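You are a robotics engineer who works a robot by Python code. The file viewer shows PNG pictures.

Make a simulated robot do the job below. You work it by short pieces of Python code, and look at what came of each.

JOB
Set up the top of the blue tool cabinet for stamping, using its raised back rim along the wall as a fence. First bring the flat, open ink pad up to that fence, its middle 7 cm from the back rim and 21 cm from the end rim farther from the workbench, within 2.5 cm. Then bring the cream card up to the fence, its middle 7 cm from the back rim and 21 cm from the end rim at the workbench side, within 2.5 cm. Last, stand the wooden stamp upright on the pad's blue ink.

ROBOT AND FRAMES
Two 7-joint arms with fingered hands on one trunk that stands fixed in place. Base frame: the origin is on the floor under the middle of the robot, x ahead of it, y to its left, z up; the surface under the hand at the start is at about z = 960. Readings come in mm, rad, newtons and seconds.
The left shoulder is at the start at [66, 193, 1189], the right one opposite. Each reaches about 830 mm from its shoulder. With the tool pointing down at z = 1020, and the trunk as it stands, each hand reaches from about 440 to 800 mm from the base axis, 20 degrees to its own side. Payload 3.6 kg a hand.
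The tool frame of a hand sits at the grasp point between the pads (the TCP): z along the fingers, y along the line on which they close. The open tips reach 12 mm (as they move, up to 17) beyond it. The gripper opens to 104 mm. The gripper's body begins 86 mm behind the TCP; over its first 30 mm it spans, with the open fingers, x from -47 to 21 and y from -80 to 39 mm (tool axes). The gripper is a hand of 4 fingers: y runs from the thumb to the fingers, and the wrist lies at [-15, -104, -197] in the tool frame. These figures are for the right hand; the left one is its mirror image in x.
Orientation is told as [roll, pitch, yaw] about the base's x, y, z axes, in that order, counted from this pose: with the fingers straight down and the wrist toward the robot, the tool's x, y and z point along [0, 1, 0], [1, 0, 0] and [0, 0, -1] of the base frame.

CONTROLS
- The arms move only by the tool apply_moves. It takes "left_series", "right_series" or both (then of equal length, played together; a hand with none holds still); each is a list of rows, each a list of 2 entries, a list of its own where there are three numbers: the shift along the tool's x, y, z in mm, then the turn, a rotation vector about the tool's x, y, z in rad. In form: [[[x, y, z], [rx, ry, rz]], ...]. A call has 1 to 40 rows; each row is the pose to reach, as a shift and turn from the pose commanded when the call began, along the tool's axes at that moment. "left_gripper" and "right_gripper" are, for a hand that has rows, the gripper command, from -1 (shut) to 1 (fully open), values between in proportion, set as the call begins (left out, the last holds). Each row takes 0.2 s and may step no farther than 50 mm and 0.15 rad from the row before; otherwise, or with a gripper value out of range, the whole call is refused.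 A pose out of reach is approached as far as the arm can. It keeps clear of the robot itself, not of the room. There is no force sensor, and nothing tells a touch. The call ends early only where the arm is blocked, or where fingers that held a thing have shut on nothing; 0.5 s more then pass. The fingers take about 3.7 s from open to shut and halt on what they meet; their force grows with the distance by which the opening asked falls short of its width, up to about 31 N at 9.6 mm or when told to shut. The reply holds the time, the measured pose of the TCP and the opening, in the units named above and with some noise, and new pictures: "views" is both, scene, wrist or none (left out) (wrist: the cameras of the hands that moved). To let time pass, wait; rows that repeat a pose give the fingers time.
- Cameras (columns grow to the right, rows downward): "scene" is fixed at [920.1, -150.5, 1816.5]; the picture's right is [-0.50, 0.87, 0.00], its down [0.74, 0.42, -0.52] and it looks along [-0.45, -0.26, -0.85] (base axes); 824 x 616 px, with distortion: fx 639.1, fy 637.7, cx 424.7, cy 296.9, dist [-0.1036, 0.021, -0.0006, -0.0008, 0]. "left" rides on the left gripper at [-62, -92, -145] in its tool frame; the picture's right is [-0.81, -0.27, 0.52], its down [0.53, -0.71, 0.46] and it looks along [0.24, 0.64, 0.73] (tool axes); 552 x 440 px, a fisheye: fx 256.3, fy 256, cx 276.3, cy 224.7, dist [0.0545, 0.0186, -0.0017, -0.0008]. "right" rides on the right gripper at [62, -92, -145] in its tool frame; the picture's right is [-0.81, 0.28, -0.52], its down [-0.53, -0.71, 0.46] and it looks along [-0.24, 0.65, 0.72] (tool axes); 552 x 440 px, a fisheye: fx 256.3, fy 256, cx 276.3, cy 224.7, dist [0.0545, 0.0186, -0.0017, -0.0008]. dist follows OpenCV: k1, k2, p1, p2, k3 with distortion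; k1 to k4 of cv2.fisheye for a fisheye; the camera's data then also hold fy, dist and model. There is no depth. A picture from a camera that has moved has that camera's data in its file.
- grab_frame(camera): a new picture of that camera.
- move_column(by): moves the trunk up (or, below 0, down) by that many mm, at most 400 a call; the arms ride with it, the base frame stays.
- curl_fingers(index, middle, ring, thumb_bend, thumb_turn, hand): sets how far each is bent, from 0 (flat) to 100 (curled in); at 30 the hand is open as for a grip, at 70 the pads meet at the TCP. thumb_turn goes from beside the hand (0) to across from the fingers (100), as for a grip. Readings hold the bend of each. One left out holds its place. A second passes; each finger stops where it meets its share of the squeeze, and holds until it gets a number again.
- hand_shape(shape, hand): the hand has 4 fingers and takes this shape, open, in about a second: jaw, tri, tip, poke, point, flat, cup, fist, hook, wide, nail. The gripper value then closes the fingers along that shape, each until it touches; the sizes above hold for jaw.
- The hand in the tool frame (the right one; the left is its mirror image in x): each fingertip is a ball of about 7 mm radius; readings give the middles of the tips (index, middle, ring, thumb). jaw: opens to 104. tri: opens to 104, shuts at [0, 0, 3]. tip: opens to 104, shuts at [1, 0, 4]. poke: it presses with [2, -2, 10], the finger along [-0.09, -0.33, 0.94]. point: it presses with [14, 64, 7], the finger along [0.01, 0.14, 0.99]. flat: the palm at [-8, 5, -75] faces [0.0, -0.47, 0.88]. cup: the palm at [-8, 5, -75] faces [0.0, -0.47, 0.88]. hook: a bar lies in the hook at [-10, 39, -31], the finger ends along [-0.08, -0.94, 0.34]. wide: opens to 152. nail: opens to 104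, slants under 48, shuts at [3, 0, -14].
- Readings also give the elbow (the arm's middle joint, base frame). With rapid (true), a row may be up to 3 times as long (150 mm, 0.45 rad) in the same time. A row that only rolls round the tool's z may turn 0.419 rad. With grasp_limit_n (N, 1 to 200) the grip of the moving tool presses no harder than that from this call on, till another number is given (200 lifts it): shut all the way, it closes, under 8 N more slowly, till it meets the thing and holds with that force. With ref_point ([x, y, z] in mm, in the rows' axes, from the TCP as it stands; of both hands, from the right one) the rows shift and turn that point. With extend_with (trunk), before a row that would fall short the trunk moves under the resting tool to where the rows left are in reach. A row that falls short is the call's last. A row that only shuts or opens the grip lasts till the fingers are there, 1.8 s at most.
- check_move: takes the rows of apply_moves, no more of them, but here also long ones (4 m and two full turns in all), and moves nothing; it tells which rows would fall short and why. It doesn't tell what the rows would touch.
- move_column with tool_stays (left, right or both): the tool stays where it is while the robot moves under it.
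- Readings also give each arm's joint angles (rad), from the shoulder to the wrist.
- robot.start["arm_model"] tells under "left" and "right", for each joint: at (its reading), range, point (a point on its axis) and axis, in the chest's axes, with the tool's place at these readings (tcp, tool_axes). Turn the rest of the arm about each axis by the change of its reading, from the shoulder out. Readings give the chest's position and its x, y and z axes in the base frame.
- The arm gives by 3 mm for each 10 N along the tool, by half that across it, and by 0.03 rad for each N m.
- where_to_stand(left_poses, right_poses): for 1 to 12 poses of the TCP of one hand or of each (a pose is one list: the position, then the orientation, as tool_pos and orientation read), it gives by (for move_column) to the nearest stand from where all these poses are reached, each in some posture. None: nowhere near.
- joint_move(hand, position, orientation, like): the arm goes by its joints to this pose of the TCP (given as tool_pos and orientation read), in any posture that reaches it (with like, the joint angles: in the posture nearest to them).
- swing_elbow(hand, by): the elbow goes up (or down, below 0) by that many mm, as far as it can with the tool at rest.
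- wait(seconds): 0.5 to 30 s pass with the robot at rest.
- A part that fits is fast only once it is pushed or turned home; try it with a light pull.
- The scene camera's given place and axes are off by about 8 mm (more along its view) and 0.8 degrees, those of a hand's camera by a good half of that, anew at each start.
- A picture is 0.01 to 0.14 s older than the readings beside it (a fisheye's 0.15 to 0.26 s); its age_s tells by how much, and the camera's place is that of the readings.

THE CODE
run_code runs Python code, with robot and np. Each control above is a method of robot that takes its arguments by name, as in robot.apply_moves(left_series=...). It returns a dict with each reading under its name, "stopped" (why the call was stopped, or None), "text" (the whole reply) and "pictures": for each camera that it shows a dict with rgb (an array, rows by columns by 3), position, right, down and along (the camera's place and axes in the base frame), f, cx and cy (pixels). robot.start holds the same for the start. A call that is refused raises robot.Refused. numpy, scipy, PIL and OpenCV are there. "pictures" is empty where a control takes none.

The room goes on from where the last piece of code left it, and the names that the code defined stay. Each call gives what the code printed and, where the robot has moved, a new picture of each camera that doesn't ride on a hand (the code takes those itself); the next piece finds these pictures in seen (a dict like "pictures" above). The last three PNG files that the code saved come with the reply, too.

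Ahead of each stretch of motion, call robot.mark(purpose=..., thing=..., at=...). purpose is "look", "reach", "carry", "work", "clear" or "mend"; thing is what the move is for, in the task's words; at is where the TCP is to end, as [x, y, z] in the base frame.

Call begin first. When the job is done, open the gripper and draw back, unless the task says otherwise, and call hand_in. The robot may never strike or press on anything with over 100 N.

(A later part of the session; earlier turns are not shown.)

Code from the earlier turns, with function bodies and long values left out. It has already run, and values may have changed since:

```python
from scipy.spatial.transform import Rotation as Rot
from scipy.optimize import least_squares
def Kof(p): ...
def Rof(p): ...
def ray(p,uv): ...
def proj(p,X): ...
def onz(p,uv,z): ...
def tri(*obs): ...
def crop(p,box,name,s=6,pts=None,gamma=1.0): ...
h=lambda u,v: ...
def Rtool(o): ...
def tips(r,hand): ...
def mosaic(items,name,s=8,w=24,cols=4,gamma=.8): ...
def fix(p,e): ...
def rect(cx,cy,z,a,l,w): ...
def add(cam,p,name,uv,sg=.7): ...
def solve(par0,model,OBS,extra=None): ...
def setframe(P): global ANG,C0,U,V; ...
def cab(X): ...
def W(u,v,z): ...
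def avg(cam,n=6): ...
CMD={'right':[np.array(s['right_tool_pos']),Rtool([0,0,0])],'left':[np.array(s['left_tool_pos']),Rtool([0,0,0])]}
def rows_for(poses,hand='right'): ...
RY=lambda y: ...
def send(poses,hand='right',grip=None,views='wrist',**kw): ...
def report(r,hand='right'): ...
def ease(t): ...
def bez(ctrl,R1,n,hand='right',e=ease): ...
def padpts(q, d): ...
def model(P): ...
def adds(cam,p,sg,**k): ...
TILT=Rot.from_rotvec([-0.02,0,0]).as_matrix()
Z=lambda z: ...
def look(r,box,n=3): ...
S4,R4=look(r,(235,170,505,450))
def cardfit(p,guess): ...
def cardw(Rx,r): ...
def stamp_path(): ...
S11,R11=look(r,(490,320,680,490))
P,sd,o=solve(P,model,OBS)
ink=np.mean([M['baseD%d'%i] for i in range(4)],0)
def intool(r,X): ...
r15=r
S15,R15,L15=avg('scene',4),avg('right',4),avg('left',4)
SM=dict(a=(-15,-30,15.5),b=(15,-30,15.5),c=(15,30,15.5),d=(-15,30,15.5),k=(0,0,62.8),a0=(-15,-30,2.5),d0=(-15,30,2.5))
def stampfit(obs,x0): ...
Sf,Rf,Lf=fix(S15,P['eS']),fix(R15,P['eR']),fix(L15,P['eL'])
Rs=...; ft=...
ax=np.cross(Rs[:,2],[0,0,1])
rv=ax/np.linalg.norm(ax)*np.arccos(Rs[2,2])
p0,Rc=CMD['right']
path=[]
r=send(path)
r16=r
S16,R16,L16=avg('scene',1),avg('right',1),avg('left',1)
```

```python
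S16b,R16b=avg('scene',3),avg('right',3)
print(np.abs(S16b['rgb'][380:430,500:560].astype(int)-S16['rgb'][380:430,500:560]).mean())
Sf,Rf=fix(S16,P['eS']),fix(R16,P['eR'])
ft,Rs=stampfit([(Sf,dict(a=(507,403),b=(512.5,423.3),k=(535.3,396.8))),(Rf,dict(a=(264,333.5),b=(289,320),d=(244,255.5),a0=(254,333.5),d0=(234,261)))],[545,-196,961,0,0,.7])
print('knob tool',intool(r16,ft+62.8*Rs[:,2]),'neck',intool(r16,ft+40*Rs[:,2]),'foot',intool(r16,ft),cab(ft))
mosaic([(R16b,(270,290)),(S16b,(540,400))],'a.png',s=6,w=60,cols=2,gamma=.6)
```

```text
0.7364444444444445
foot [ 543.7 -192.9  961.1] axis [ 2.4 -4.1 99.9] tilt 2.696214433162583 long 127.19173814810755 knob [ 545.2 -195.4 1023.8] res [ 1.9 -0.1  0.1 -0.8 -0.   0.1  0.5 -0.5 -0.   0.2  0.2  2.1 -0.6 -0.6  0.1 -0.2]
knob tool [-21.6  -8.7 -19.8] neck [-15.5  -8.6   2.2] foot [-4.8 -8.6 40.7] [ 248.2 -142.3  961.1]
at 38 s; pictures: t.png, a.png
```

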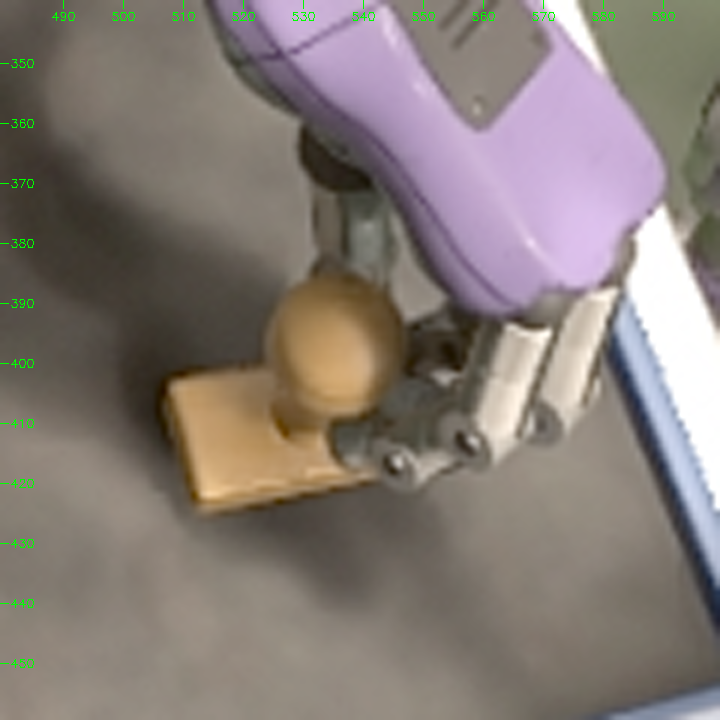

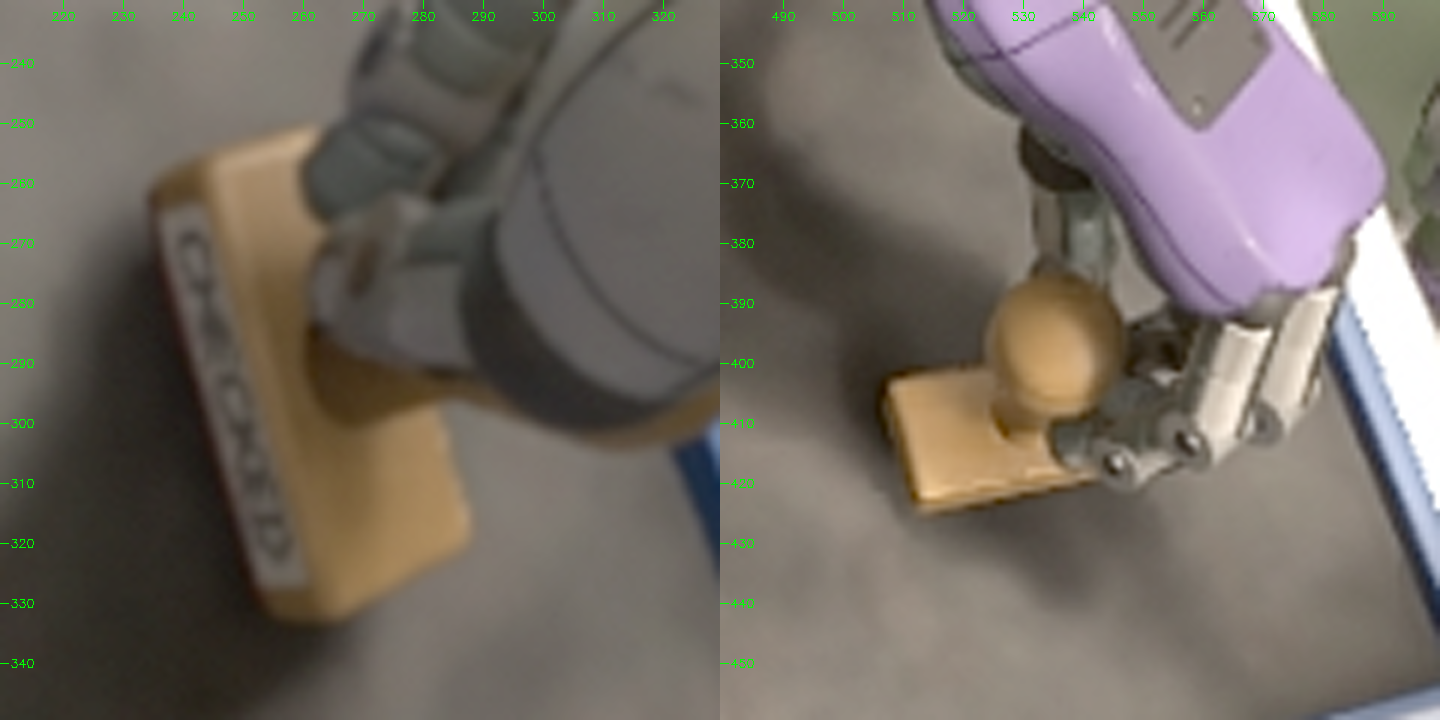

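```python
f0=np.array([ft[0],ft[1],0])
for ys in([37,-53,-45],[100,127,-45]):
    y0,y1,y2=np.radians(ys)
    pl=[(f0+Z(1003),RY(y0)),(f0+Z(1003),RY(y1)),(f0+Z(974),RY(y1)),(f0+Z(1010),RY(y1)),(W(200,0,1010),RY((y1+y2)/2)),(W(154,152,1010),RY(y2)),(W(154,152,988),RY(y2))]
    print(ys,robot.check_move(right_series=rows_for(pl))['text'])
p0,Rc=CMD['right']
hx=Rc[:,0]*[1,1,0];hy=Rc[:,1]*[1,1,0]
path=[(p0+a*hx+b*hy+Z(c),Rc) for a,b,c in[(2,1,0),(3.5,1.5,.5),(4.5,1,1),(5,0,1.5),(5,-1.5,2),(5,-3.5,2.5),(4.5,-5.5,3),(3.5,-7.5,3.5),(2,-9,4)]]
robot.mark(purpose='mend',thing='wooden stamp',at=path[-1][0].tolist())
r=send(path,grip=0.58);r17=r
S17,R17=look(r,(460,330,610,460))
```

```text
[37, -53, -45] every row is in reach
right fingertips at the last pose, as now bent (base frame): [[692.0, -465.0, 985.0], [683.0, -479.0, 986.0], [670.0, -489.0, 989.0], [680.0, -461.0, 987.0]]
[100, 127, -45] every row is in reach
right fingertips at the last pose, as now bent (base frame): [[692.0, -465.0, 985.0], [683.0, -479.0, 986.0], [670.0, -489.0, 989.0], [680.0, -461.0, 987.0]]
stopped None t 40.4 tcp [ 526.4 -192.5 1002.9] cab [ 236.3 -154.9 1002.9] err [-0.6  0.6  1.1] ori [-0.239, -0.036, 1.437] w 80.9 bend [39.0, 39.0, 39.0, 39.0, 99.0]
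 tips tool [[6.3, 47.8, 4.0], [-10.4, 47.9, 4.4], [-27.9, 47.9, 0.3], [-0.1, -48.8, 2.6]] 
 tips cab [[271.3, -188.0, 999.2], [281.2, -175.0, 1002.8], [290.6, -162.1, 1010.9], [198.0, -124.8, 998.6]] elbow [-127.1 -190.1 1077.8]
at 40 s; pictures: scene, a.png, b.png
```

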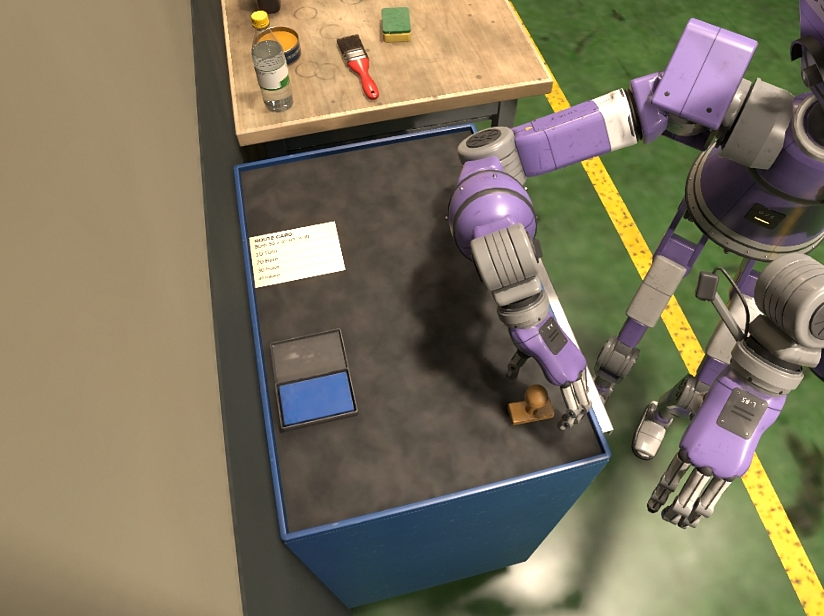

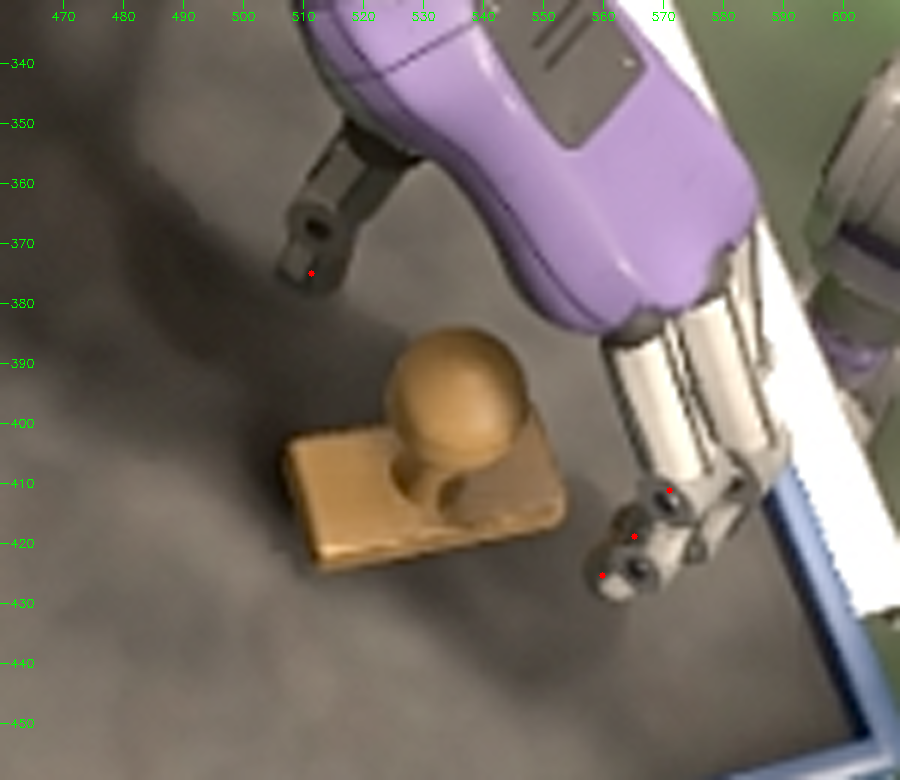

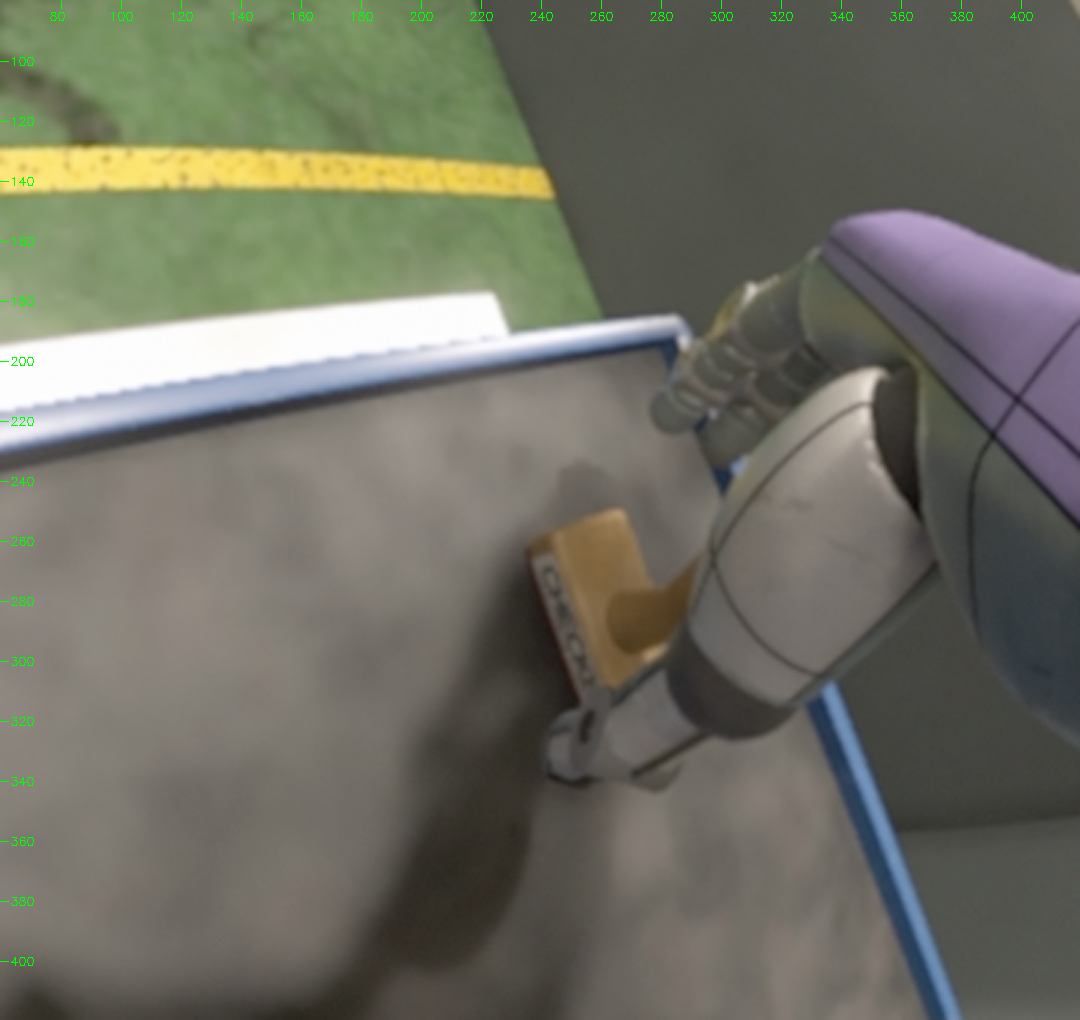

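```python
Sf,Rf=fix(S17,P['eS']),fix(R17,P['eR'])
ft,Rs=stampfit([(Sf,dict(a=(507,403),b=(512,423),c=(554.3,414.5),k=(535.6,395.7))),(Rf,dict(d=(244,256.5),c=(267,248.5),d0=(235,262.5)))],[545,-196,961,0,0,.7])
B=np.array([onz(Sf,uv,976.5) for uv in[(507,403),(512,423),(554.3,414.5)]]);print(B,(B[0]+B[2])/2,np.degrees(np.arctan2(*(B[2]-B[1])[1::-1])),onz(Sf,(535.6,395.7),1023.8))
ctr=(ft+15*Rs[:,2])*[1,1,0];ys=np.arctan2(Rs[1,1],Rs[0,1])-np.pi
Rb=RY(ys)@TILT;gb=ctr+RY(ys)@np.array([1.5,0,0])
p0,Rc=CMD['right'];yc=np.arctan2(Rc[1,1],Rc[0,1]);lean=Rot.from_matrix(Rc@RY(yc).T).as_rotvec()
n=19;path=[]
for i in range(1,n+1):
    t=i/n;e=.72*t+.28*t*t*(3-2*t);a=min(1,i/5);a=a*a*(3-2*a)
    y=yc+(ys-yc)*np.clip((i-1.0)/(n-1.0),0,1)
    R=Rot.from_rotvec(lean*(1-a)).as_matrix()@RY(y)@Rot.from_rotvec([-.02*t,0,0]).as_matrix()
    p=p0*(1-a)+(gb+Z(1002))*a;p[2]=1002-10*np.clip((t-.6)/.4,0,1)
    path.append((p,R))
print([round(float(Rot.from_matrix(a[1].T@b[1]).magnitude()),3) for a,b in zip(path[:-1],path[1:])])
c=robot.check_move(right_series=rows_for(path+[(gb+Z(974.5),Rb)]))['text'];print(c)
assert c.startswith('every row') and abs(np.degrees(ys)+53)<6
robot.mark(purpose='mend',thing='wooden stamp',at=(gb+Z(974.5)).tolist())
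r=send(path+[(gb+Z(983),Rb),(gb+Z(977),Rb),(gb+Z(974.5),Rb)]);r18=r
S18,R18=look(r,(460,330,610,460))
```

```text
foot [ 545.1 -197.4  963.3] axis [-1.3  4.3 99.9] tilt 2.550692941829934 long 133.85607643936433 knob [ 544.3 -194.7 1026. ] res [-0.6  0.3  0.5 -0.1 -1.6 -0.2  0.7  0.3 -0.1  0.5  0.9 -0.3 -0.8 -0.8]
[[ 552.4 -228.6  976.5]
 [ 575.7 -208.7  976.5]
 [ 533.7 -162.7  976.5]] [ 543.  -195.6  976.5] 132.4276936712778 [ 543.4 -195.8 1023.8]
[0.137, 0.142, 0.137, 0.126, 0.125, 0.125, 0.125, 0.125, 0.125, 0.125, 0.125, 0.125, 0.125, 0.125, 0.125, 0.125, 0.125, 0.125]
every row is in reach
right fingertips at the last pose, as now bent (base frame): [[583.0, -226.0, 973.0], [571.0, -237.0, 973.0], [559.0, -249.0, 977.0], [512.0, -160.0, 972.0]]
Traceback (most recent call last):
  File "code33", line 17, in <module>
    assert c.startswith('every row') and abs(np.degrees(ys)+53)<6
           ^^^^^^^^^^^^^^^^^^^^^^^^^^^^^^^^^^^^^^^^^^^^^^^^^^^^^^
AssertionError
at 40 s; pictures: scene
```

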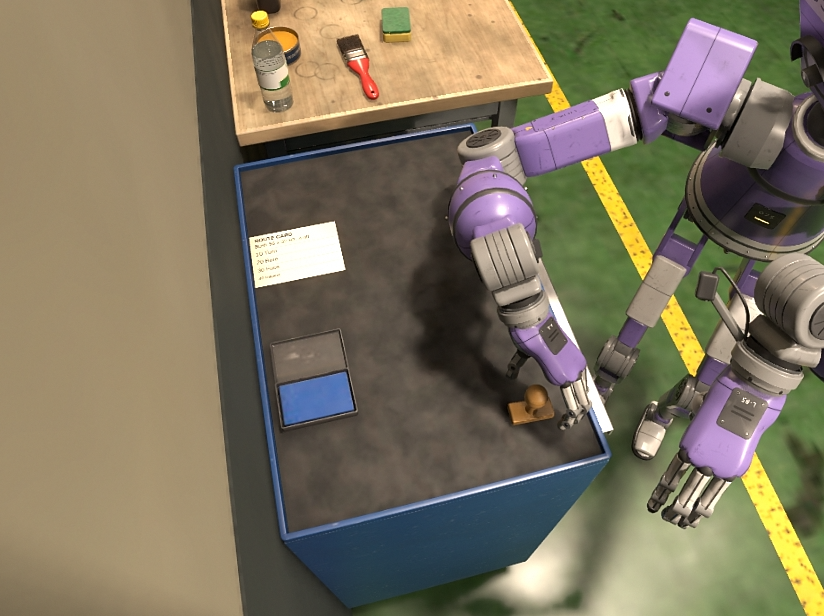

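```python
ctr=np.array([543.8,-196,0]);ys=np.radians(132-180)
Rb=RY(ys)@TILT;gb=ctr+RY(ys)@np.array([1.5,0,0])
n=18;path=[]
for i in range(1,n+1):
    t=i/n;a=min(1,i/6);a=a*a*(3-2*a)
    y=yc+(ys-yc)*np.clip((i-.8)/(n-.8),0,1)
    R=Rot.from_rotvec(lean*(1-a)).as_matrix()@RY(y)@Rot.from_rotvec([-.02*t,0,0]).as_matrix()
    p=p0*(1-a)+(gb+Z(1002))*a;p[2]=1002-10*np.clip((t-.6)/.4,0,1)
    path.append((p,R))
robot.mark(purpose='mend',thing='wooden stamp',at=(gb+Z(974.5)).tolist())
r=send(path+[(gb+Z(983),Rb),(gb+Z(977),Rb),(gb+Z(974.5),Rb)]);r18=r
S18,R18=look(r,(460,330,610,460))
```

```text
stopped None t 45.0 tcp [ 545.3 -193.2  974.5] cab [ 249.1 -141.   974.5] err [0.4 1.8 0. ] ori [-0.004, -0.021, -0.838] w 80.9 bend [38.0, 39.0, 39.0, 39.0, 99.0]
 tips tool [[6.3, 47.8, 4.0], [-10.4, 47.9, 4.4], [-27.9, 47.9, 0.3], [-0.1, -48.8, 2.6]] 
 tips cab [[252.8, -92.9, 971.5], [236.1, -93.7, 971.1], [218.7, -94.7, 975.3], [251.6, -189.7, 970.9]] elbow [ -38.1 -178.  1130.8]
at 45 s; pictures: scene, a.png, b.png
```

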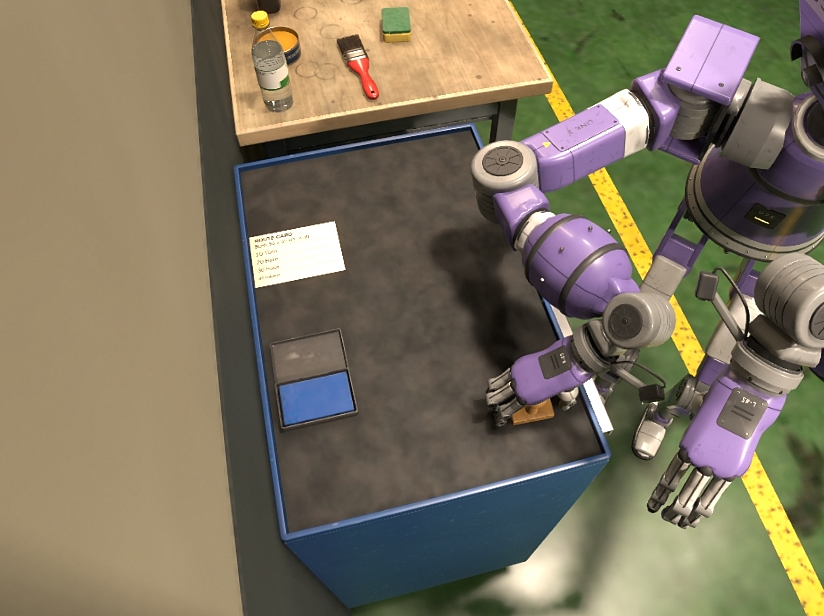

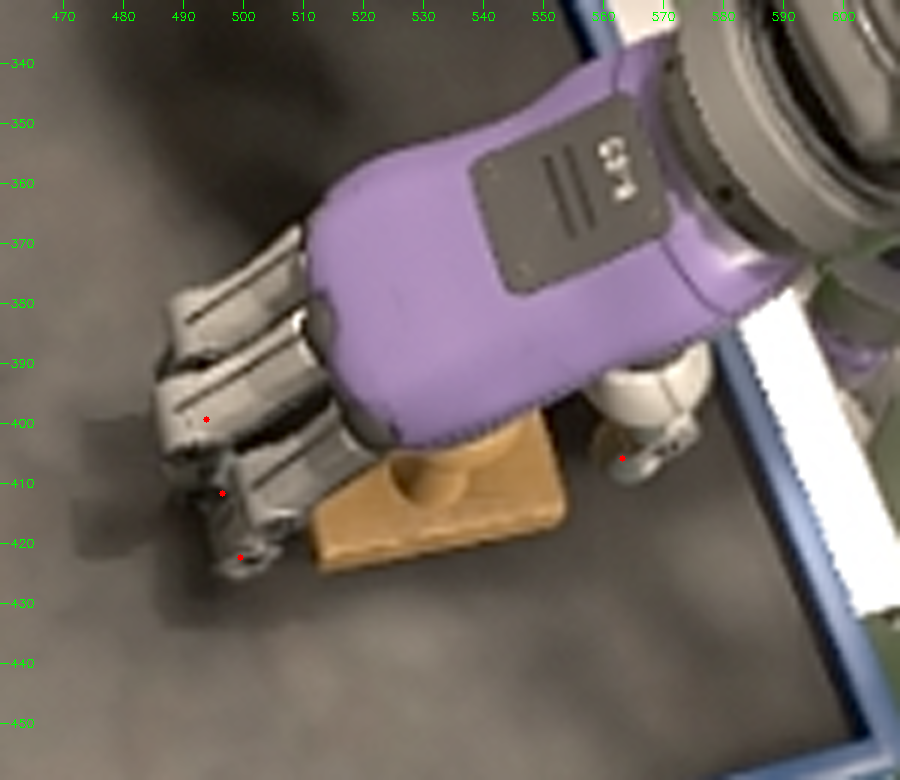

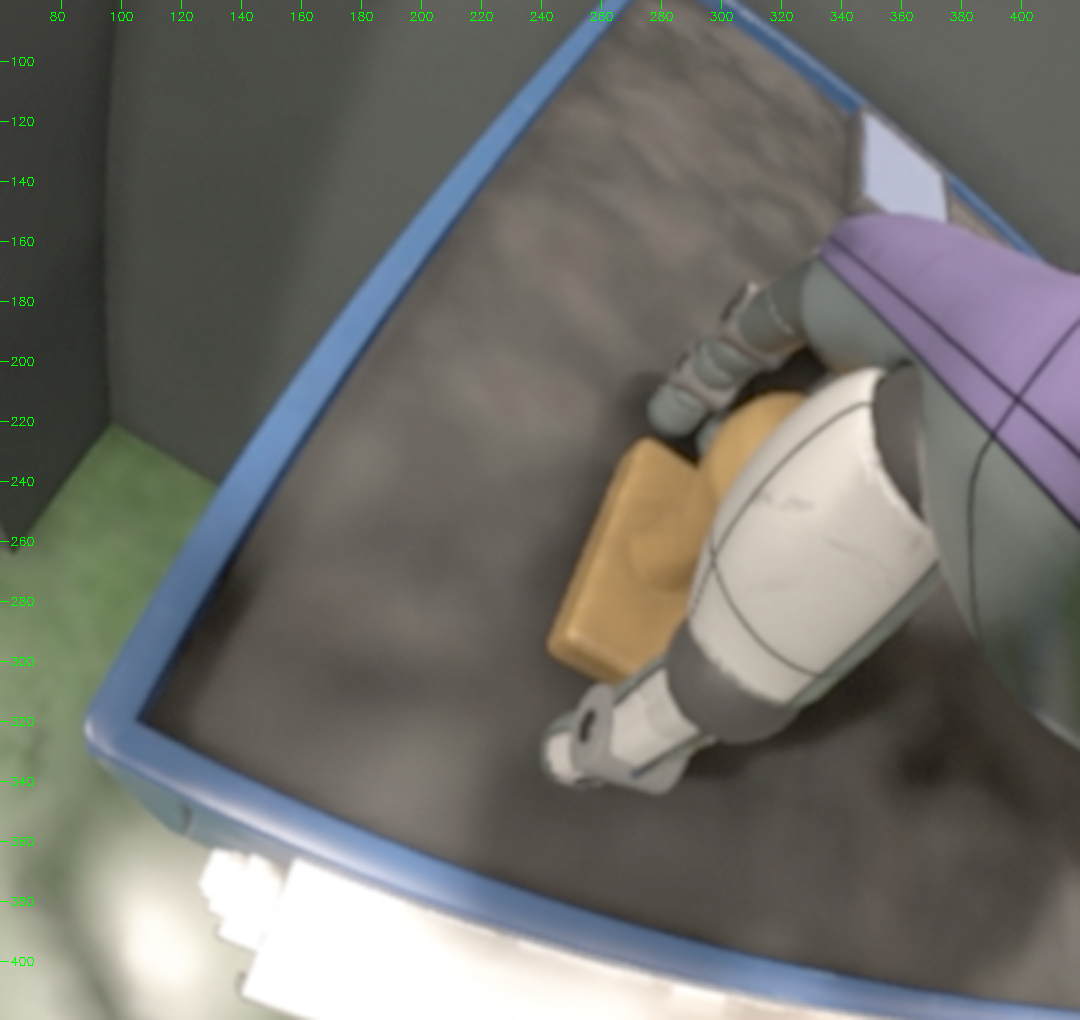

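```python
Sf,Rf=fix(S18,P['eS']),fix(R18,P['eR'])
b=tri((Sf,(512,423)),(Rf,(275,224.5)));c=tri((Sf,(554.3,414.5)),(Rf,(247.5,291.5)))
print(b,c,intool(r18,b[0]),intool(r18,c[0]))
m=intool(r18,(b[0]+c[0])/2);print('centre x',m[0]-15,'y',m[1])
assert abs(m[0]-15+2)<3 and abs(m[1])<4
r=send([tuple(CMD['right'])],grip=-1,grasp_limit_n=9);r19=r
S19,R19=look(r,(460,330,610,460),n=1)
```

```text
(array([ 575.4, -209.2,  977.5]), [0.9, 0.9]) (array([ 534.7, -162.6,  978.8]), [0.0, 0.0]) [11.7 32.1 -2.3] [ 12.6 -29.7  -4.9]
centre x -2.8846316530591896 y 1.1917565184843402
stopped None t 46.6 tcp [ 545.2 -193.2  974.9] cab [ 249.1 -141.1  974.9] err [0.3 1.8 0.4] ori [-0.004, -0.021, -0.838] w 56.8 bend [48.0, 47.0, 52.0, 49.0, 100.0]
 tips tool [[6.0, 35.8, 4.6], [-10.6, 36.9, 4.1], [-27.0, 30.6, 0.1], [-0.4, -36.3, 3.1]] 
 tips cab [[253.1, -104.9, 971.0], [236.5, -104.7, 971.6], [220.4, -112.0, 975.6], [250.6, -177.3, 971.0]] elbow [ -38.1 -178.  1130.8]
at 47 s; pictures: scene, a.png, b.png
```

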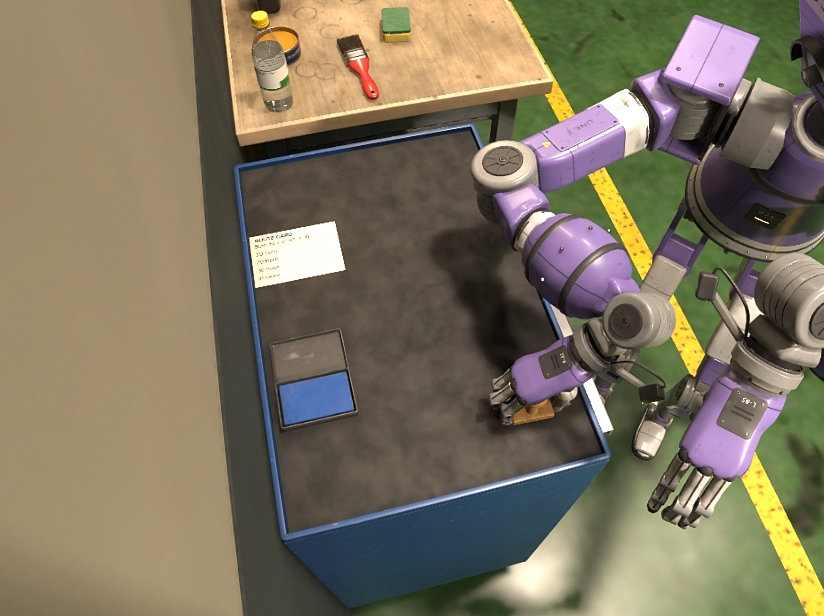

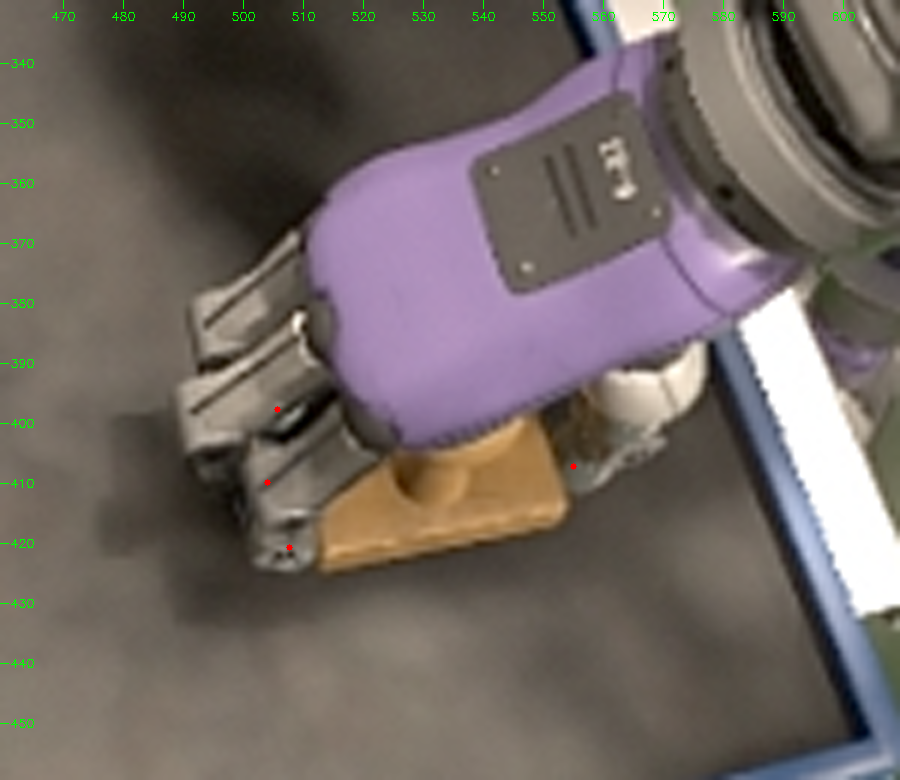

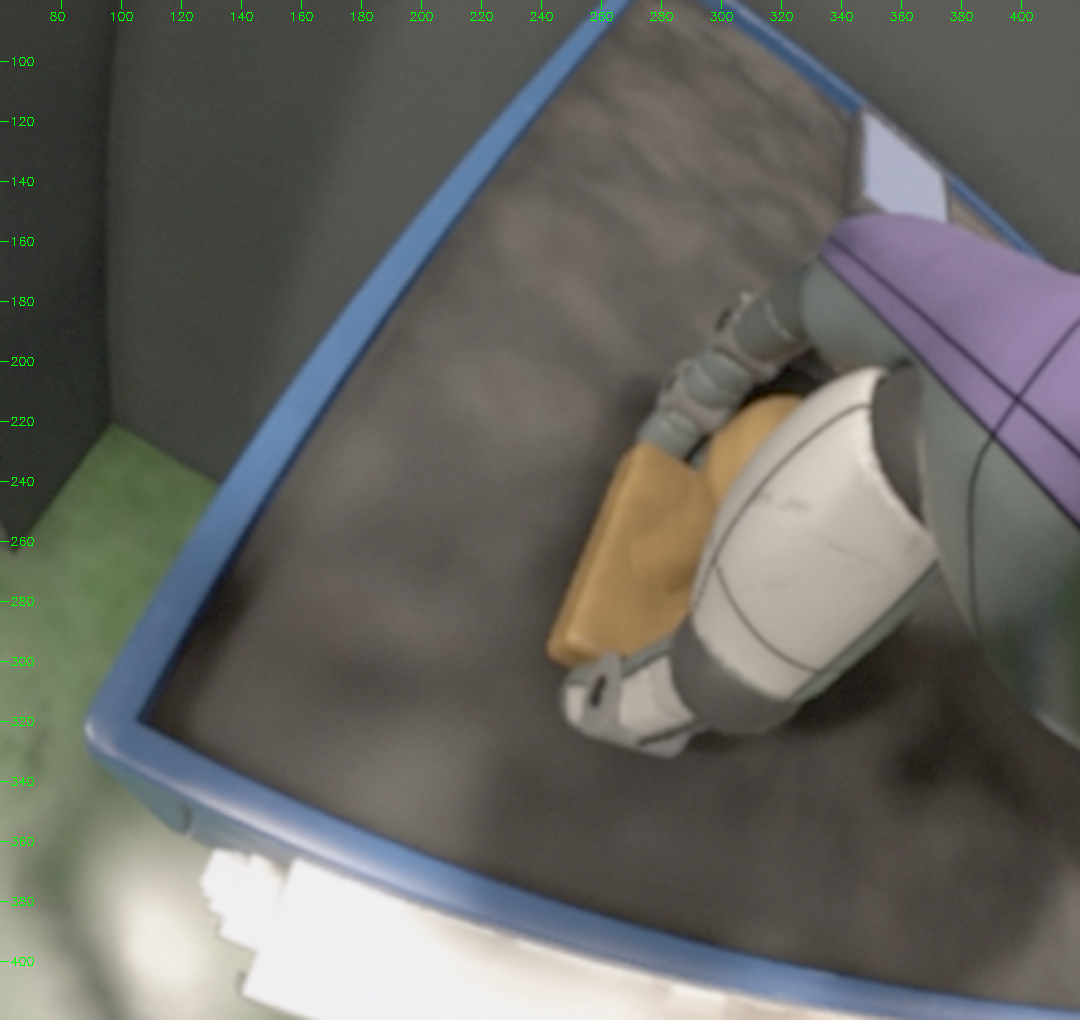

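```python
Rpl=RY(P['padD'][2]-np.pi/2)@TILT
pl=np.array([ink[0],ink[1],0])+2.8*U-1.0*V
robot.mark(purpose='carry',thing='wooden stamp',at=(pl+Z(988)).tolist())
up=gb+Z(981);c0=CMD['right'];CMD['right']=[up,Rb]
path=[(up,Rb)]+bez([gb+Z(1005)+12*V,pl+Z(1022)-15*V,pl+Z(1000)],Rpl,13);CMD['right']=c0
r=send(path);r20=r
S20,R20=look(r,(240,310,400,450),n=1)
```

```text
stopped None t 49.9 tcp [ 687.1 -464.9 1000.4] cab [ 156.9  151.3 1000.4] err [-0.1 -0.2  0.4] ori [-0.003, -0.023, -0.782] w 56.6 bend [48.0, 48.0, 52.0, 48.0, 100.0]
 tips tool [[6.0, 35.8, 4.6], [-11.0, 36.1, 3.8], [-27.0, 30.6, 0.1], [0.1, -36.8, 2.7]] 
 tips cab [[162.9, 187.2, 996.6], [146.0, 187.5, 997.5], [130.0, 181.9, 1001.1], [156.9, 114.5, 996.9]] elbow [ -50.4 -173.  1170.6]
at 50 s; pictures: scene, a.png, b.png
```

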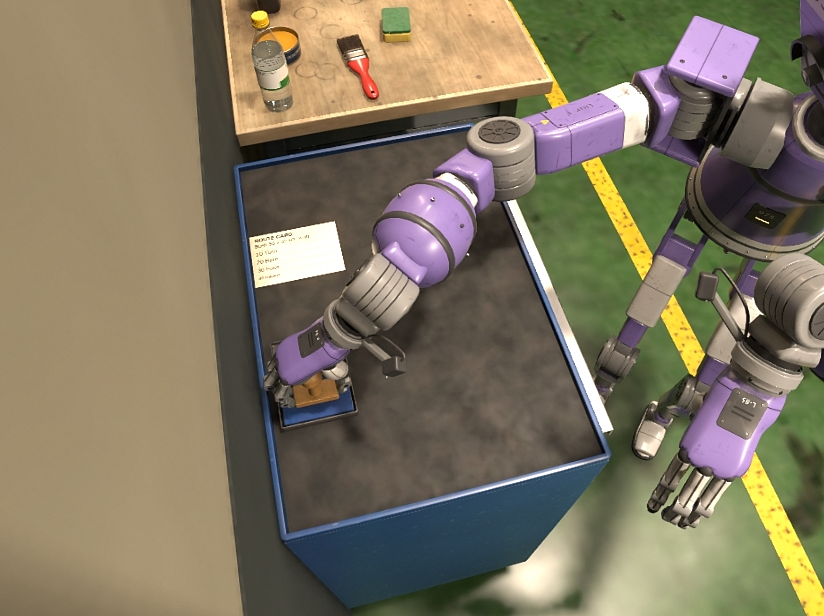

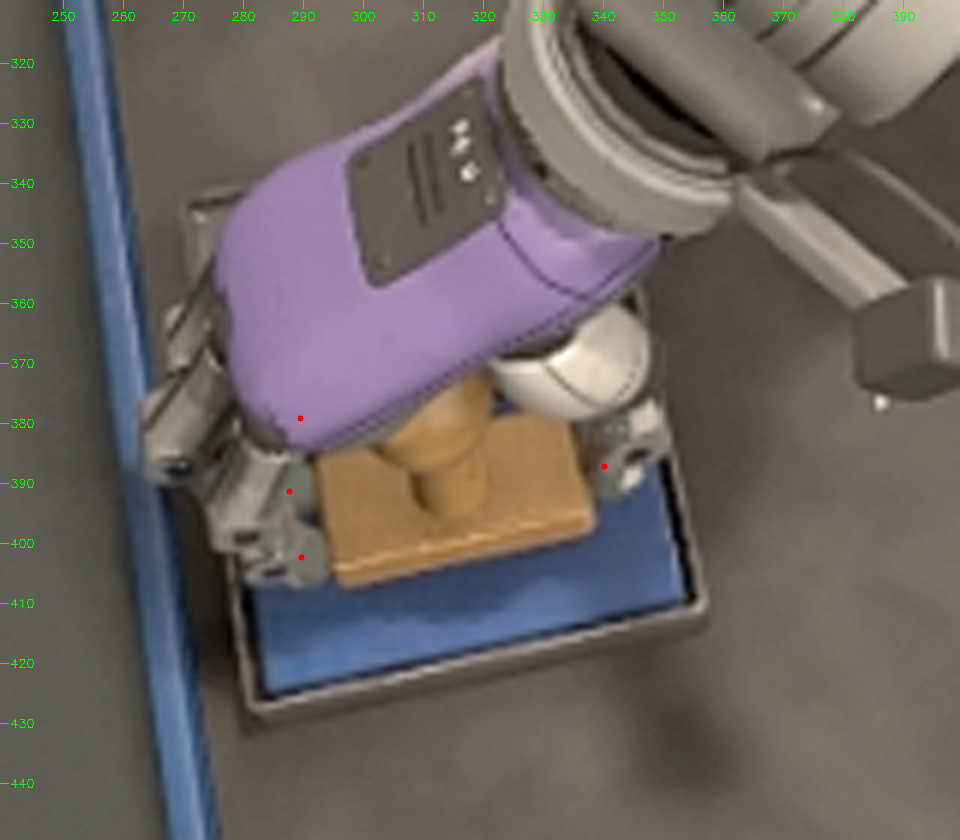

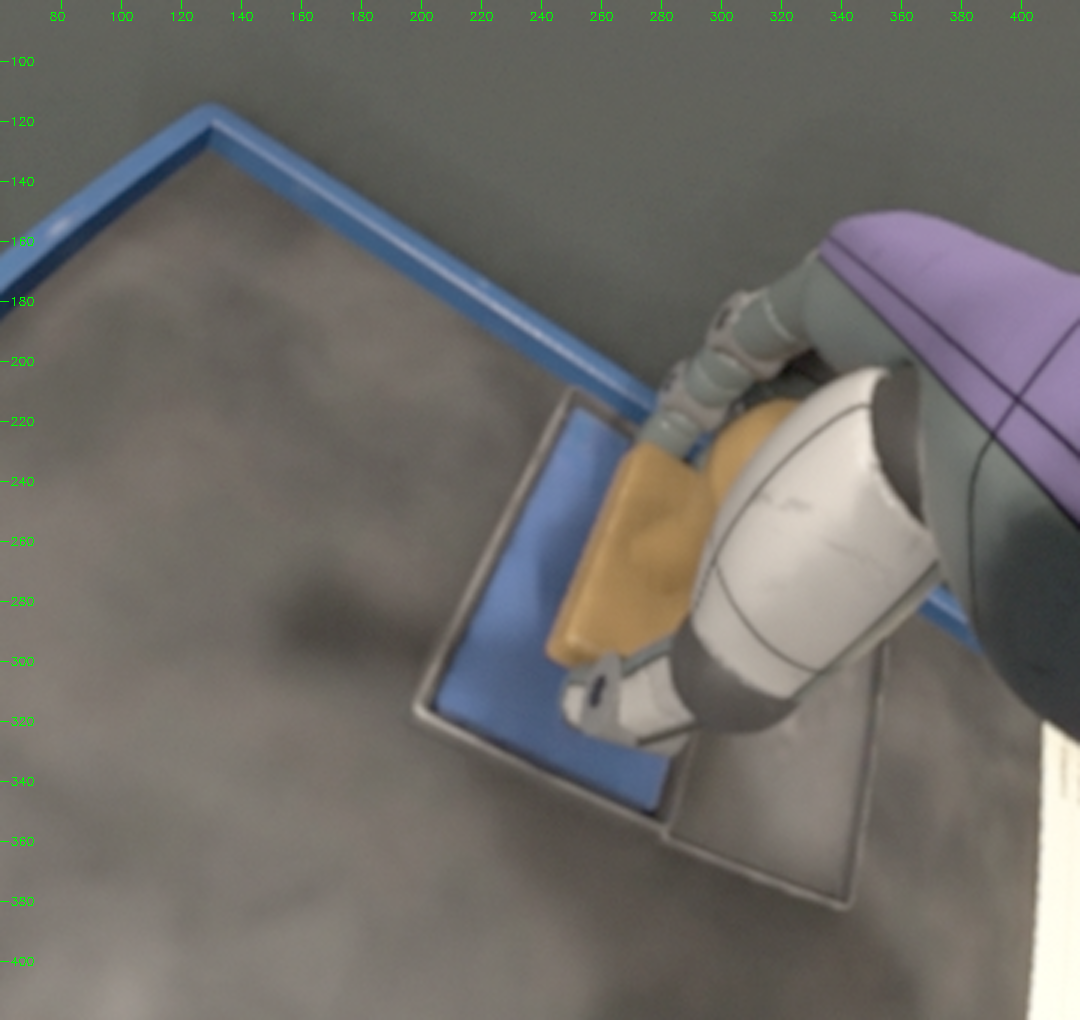

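```python
Rf=fix(R20,P['eR']);Sf=fix(S4,P['eS'])
print(tri((Sf,(346,370.5)),(Rf,(279,350))),tri((Sf,(284,425.5)),(Rf,(251,214.5))),tri((Sf,(356.7,410.3)),(Rf,(198.5,315.5))))
r=send([(pl+Z(z),Rpl) for z in(994,990,987.8)]);r21=r
S21,R21=look(r,(240,310,400,450),n=1)
```

```text
(array([ 628.7, -453.5,  978.5]), [0.4, 0.4]) (array([ 743.3, -481.3,  974.2]), [0.5, 0.5]) (array([ 672.5, -405.4,  978.5]), [0.3, 0.3])
stopped None t 50.8 tcp [ 687.2 -465.   988.3] cab [156.9 151.4 988.3] err [ 0.  -0.3  0.5] ori [-0.003, -0.024, -0.782] w 56.6 bend [48.0, 48.0, 52.0, 48.0, 100.0]
 tips tool [[6.0, 35.8, 4.6], [-11.0, 36.1, 3.8], [-27.0, 30.6, 0.1], [0.1, -36.8, 2.7]] 
 tips cab [[162.9, 187.3, 984.5], [146.0, 187.6, 985.4], [130.0, 182.1, 989.0], [156.9, 114.7, 984.7]] elbow [ -53.7 -171.9 1164. ]
at 51 s; pictures: scene, a.png, b.png
```

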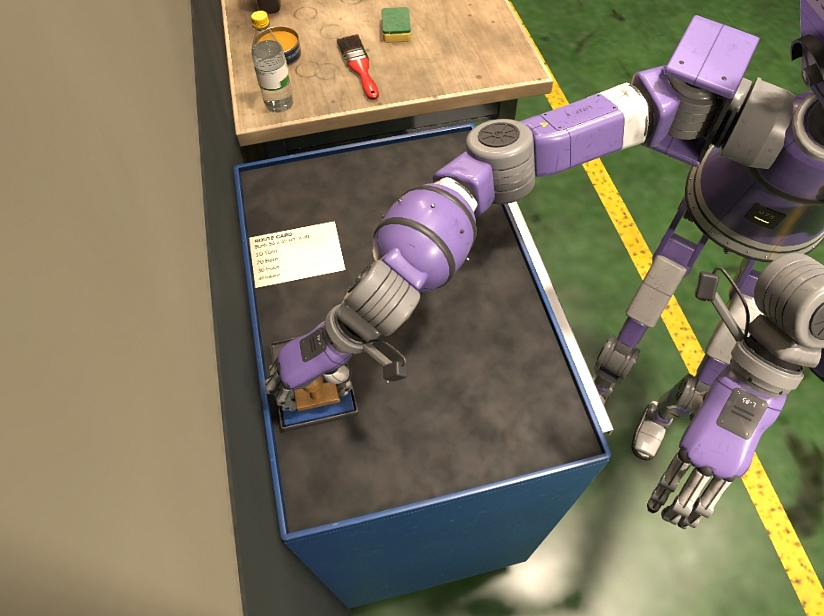

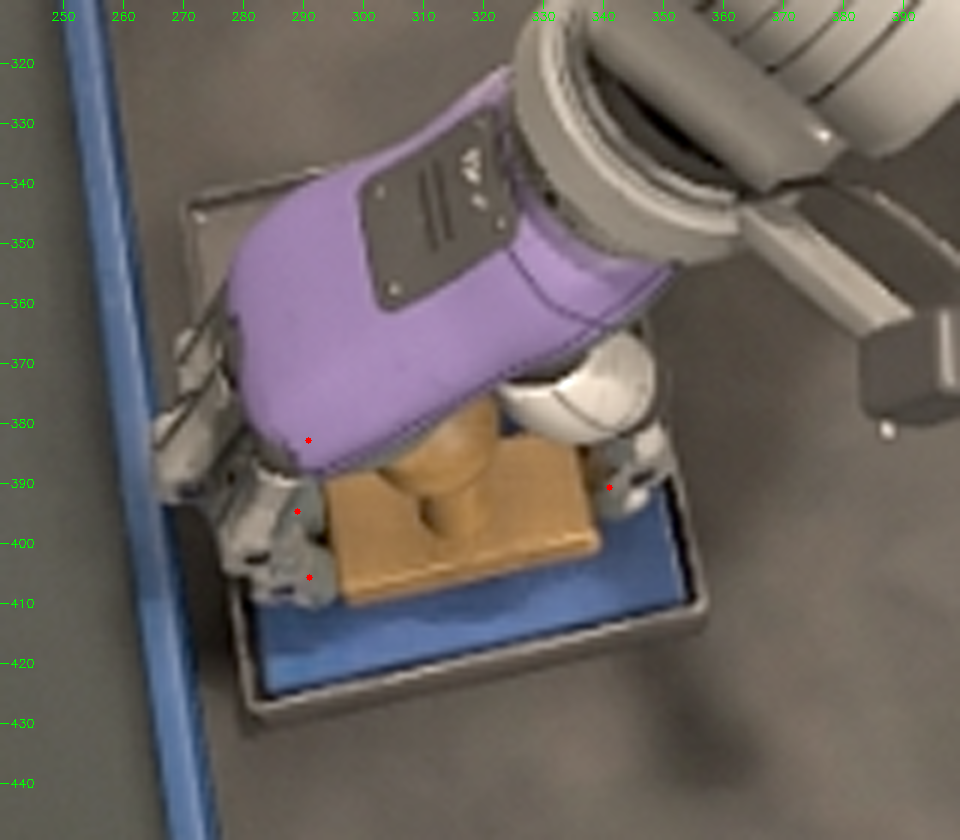

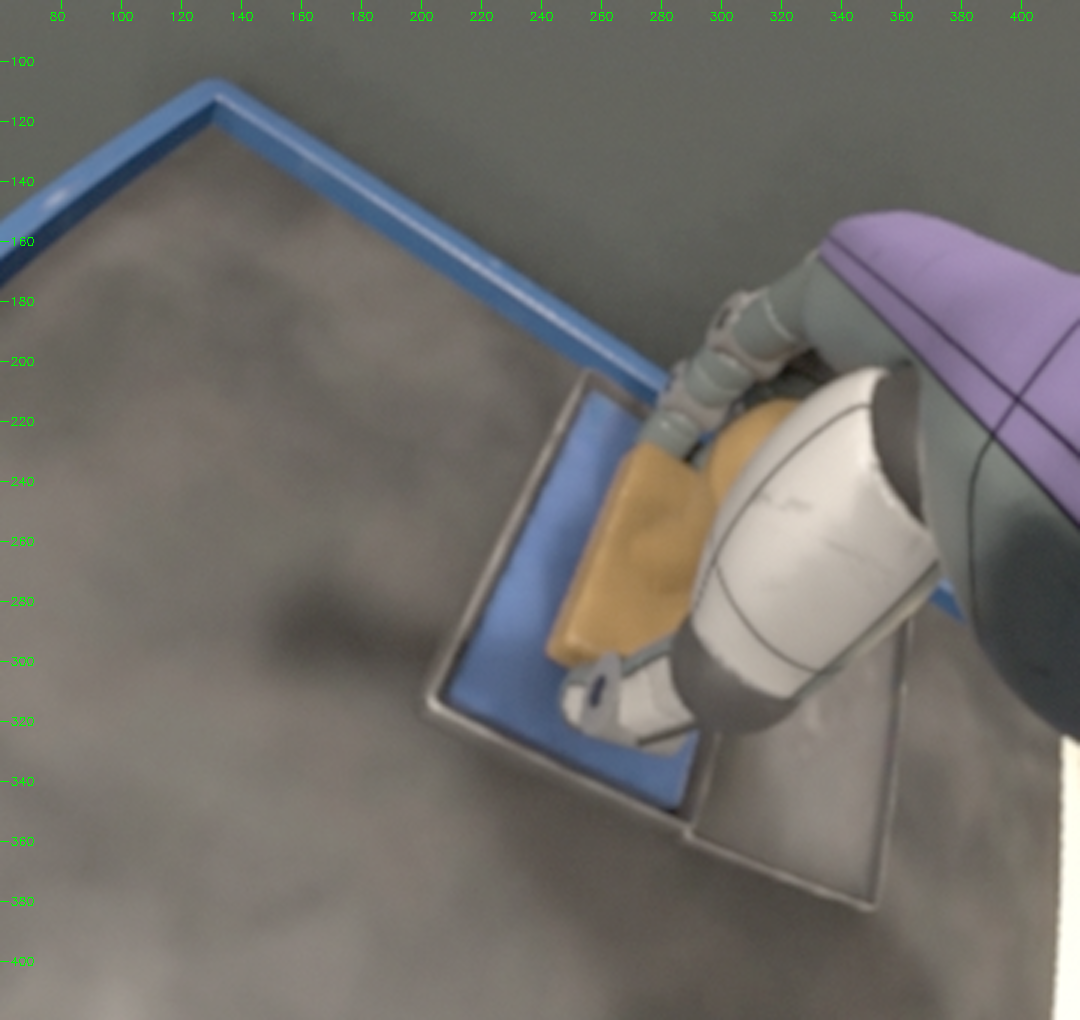

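```python
r=send([(pl+Z(986),Rpl)],views='none')
robot.mark(purpose='clear',thing='wooden stamp',at=W(150,-10,1140).tolist())
r=send([(pl+Z(986),Rpl)],grip=0.34);r22=r
S22,R22=look(r,(240,310,400,450),n=1)
```

```text
stopped None t 51.2 tcp [ 687.2 -464.9  987.9] cab [157.  151.3 987.9] err [ 0.  -0.2  1.9] ori [-0.003, -0.023, -0.782] w 56.6 bend [48.0, 48.0, 52.0, 48.0, 100.0]
 tips tool [[6.0, 35.8, 4.6], [-11.0, 36.1, 3.8], [-27.0, 30.6, 0.1], [0.1, -36.8, 2.7]] 
 tips cab [[163.0, 187.2, 984.1], [146.0, 187.5, 985.0], [130.0, 182.0, 988.6], [157.0, 114.6, 984.4]] elbow [ -53.7 -171.9 1164. ]
stopped None t 52.4 tcp [ 686.3 -464.5  987.3] cab [156.6 150.4 987.3] err [-0.9  0.2  1.3] ori [-0.003, -0.023, -0.782] w 69.9 bend [43.0, 43.0, 43.0, 43.0, 99.0]
 tips tool [[6.1, 41.6, 3.6], [-10.7, 40.9, 4.0], [-27.2, 42.5, 0.1], [0.5, -43.2, 2.7]] 
 tips cab [[162.8, 192.1, 984.6], [146.0, 191.4, 984.3], [129.5, 193.0, 988.3], [157.0, 107.3, 983.6]] elbow [ -50.9 -170.9 1163.2]
at 52 s; pictures: scene, a.png, b.png
```

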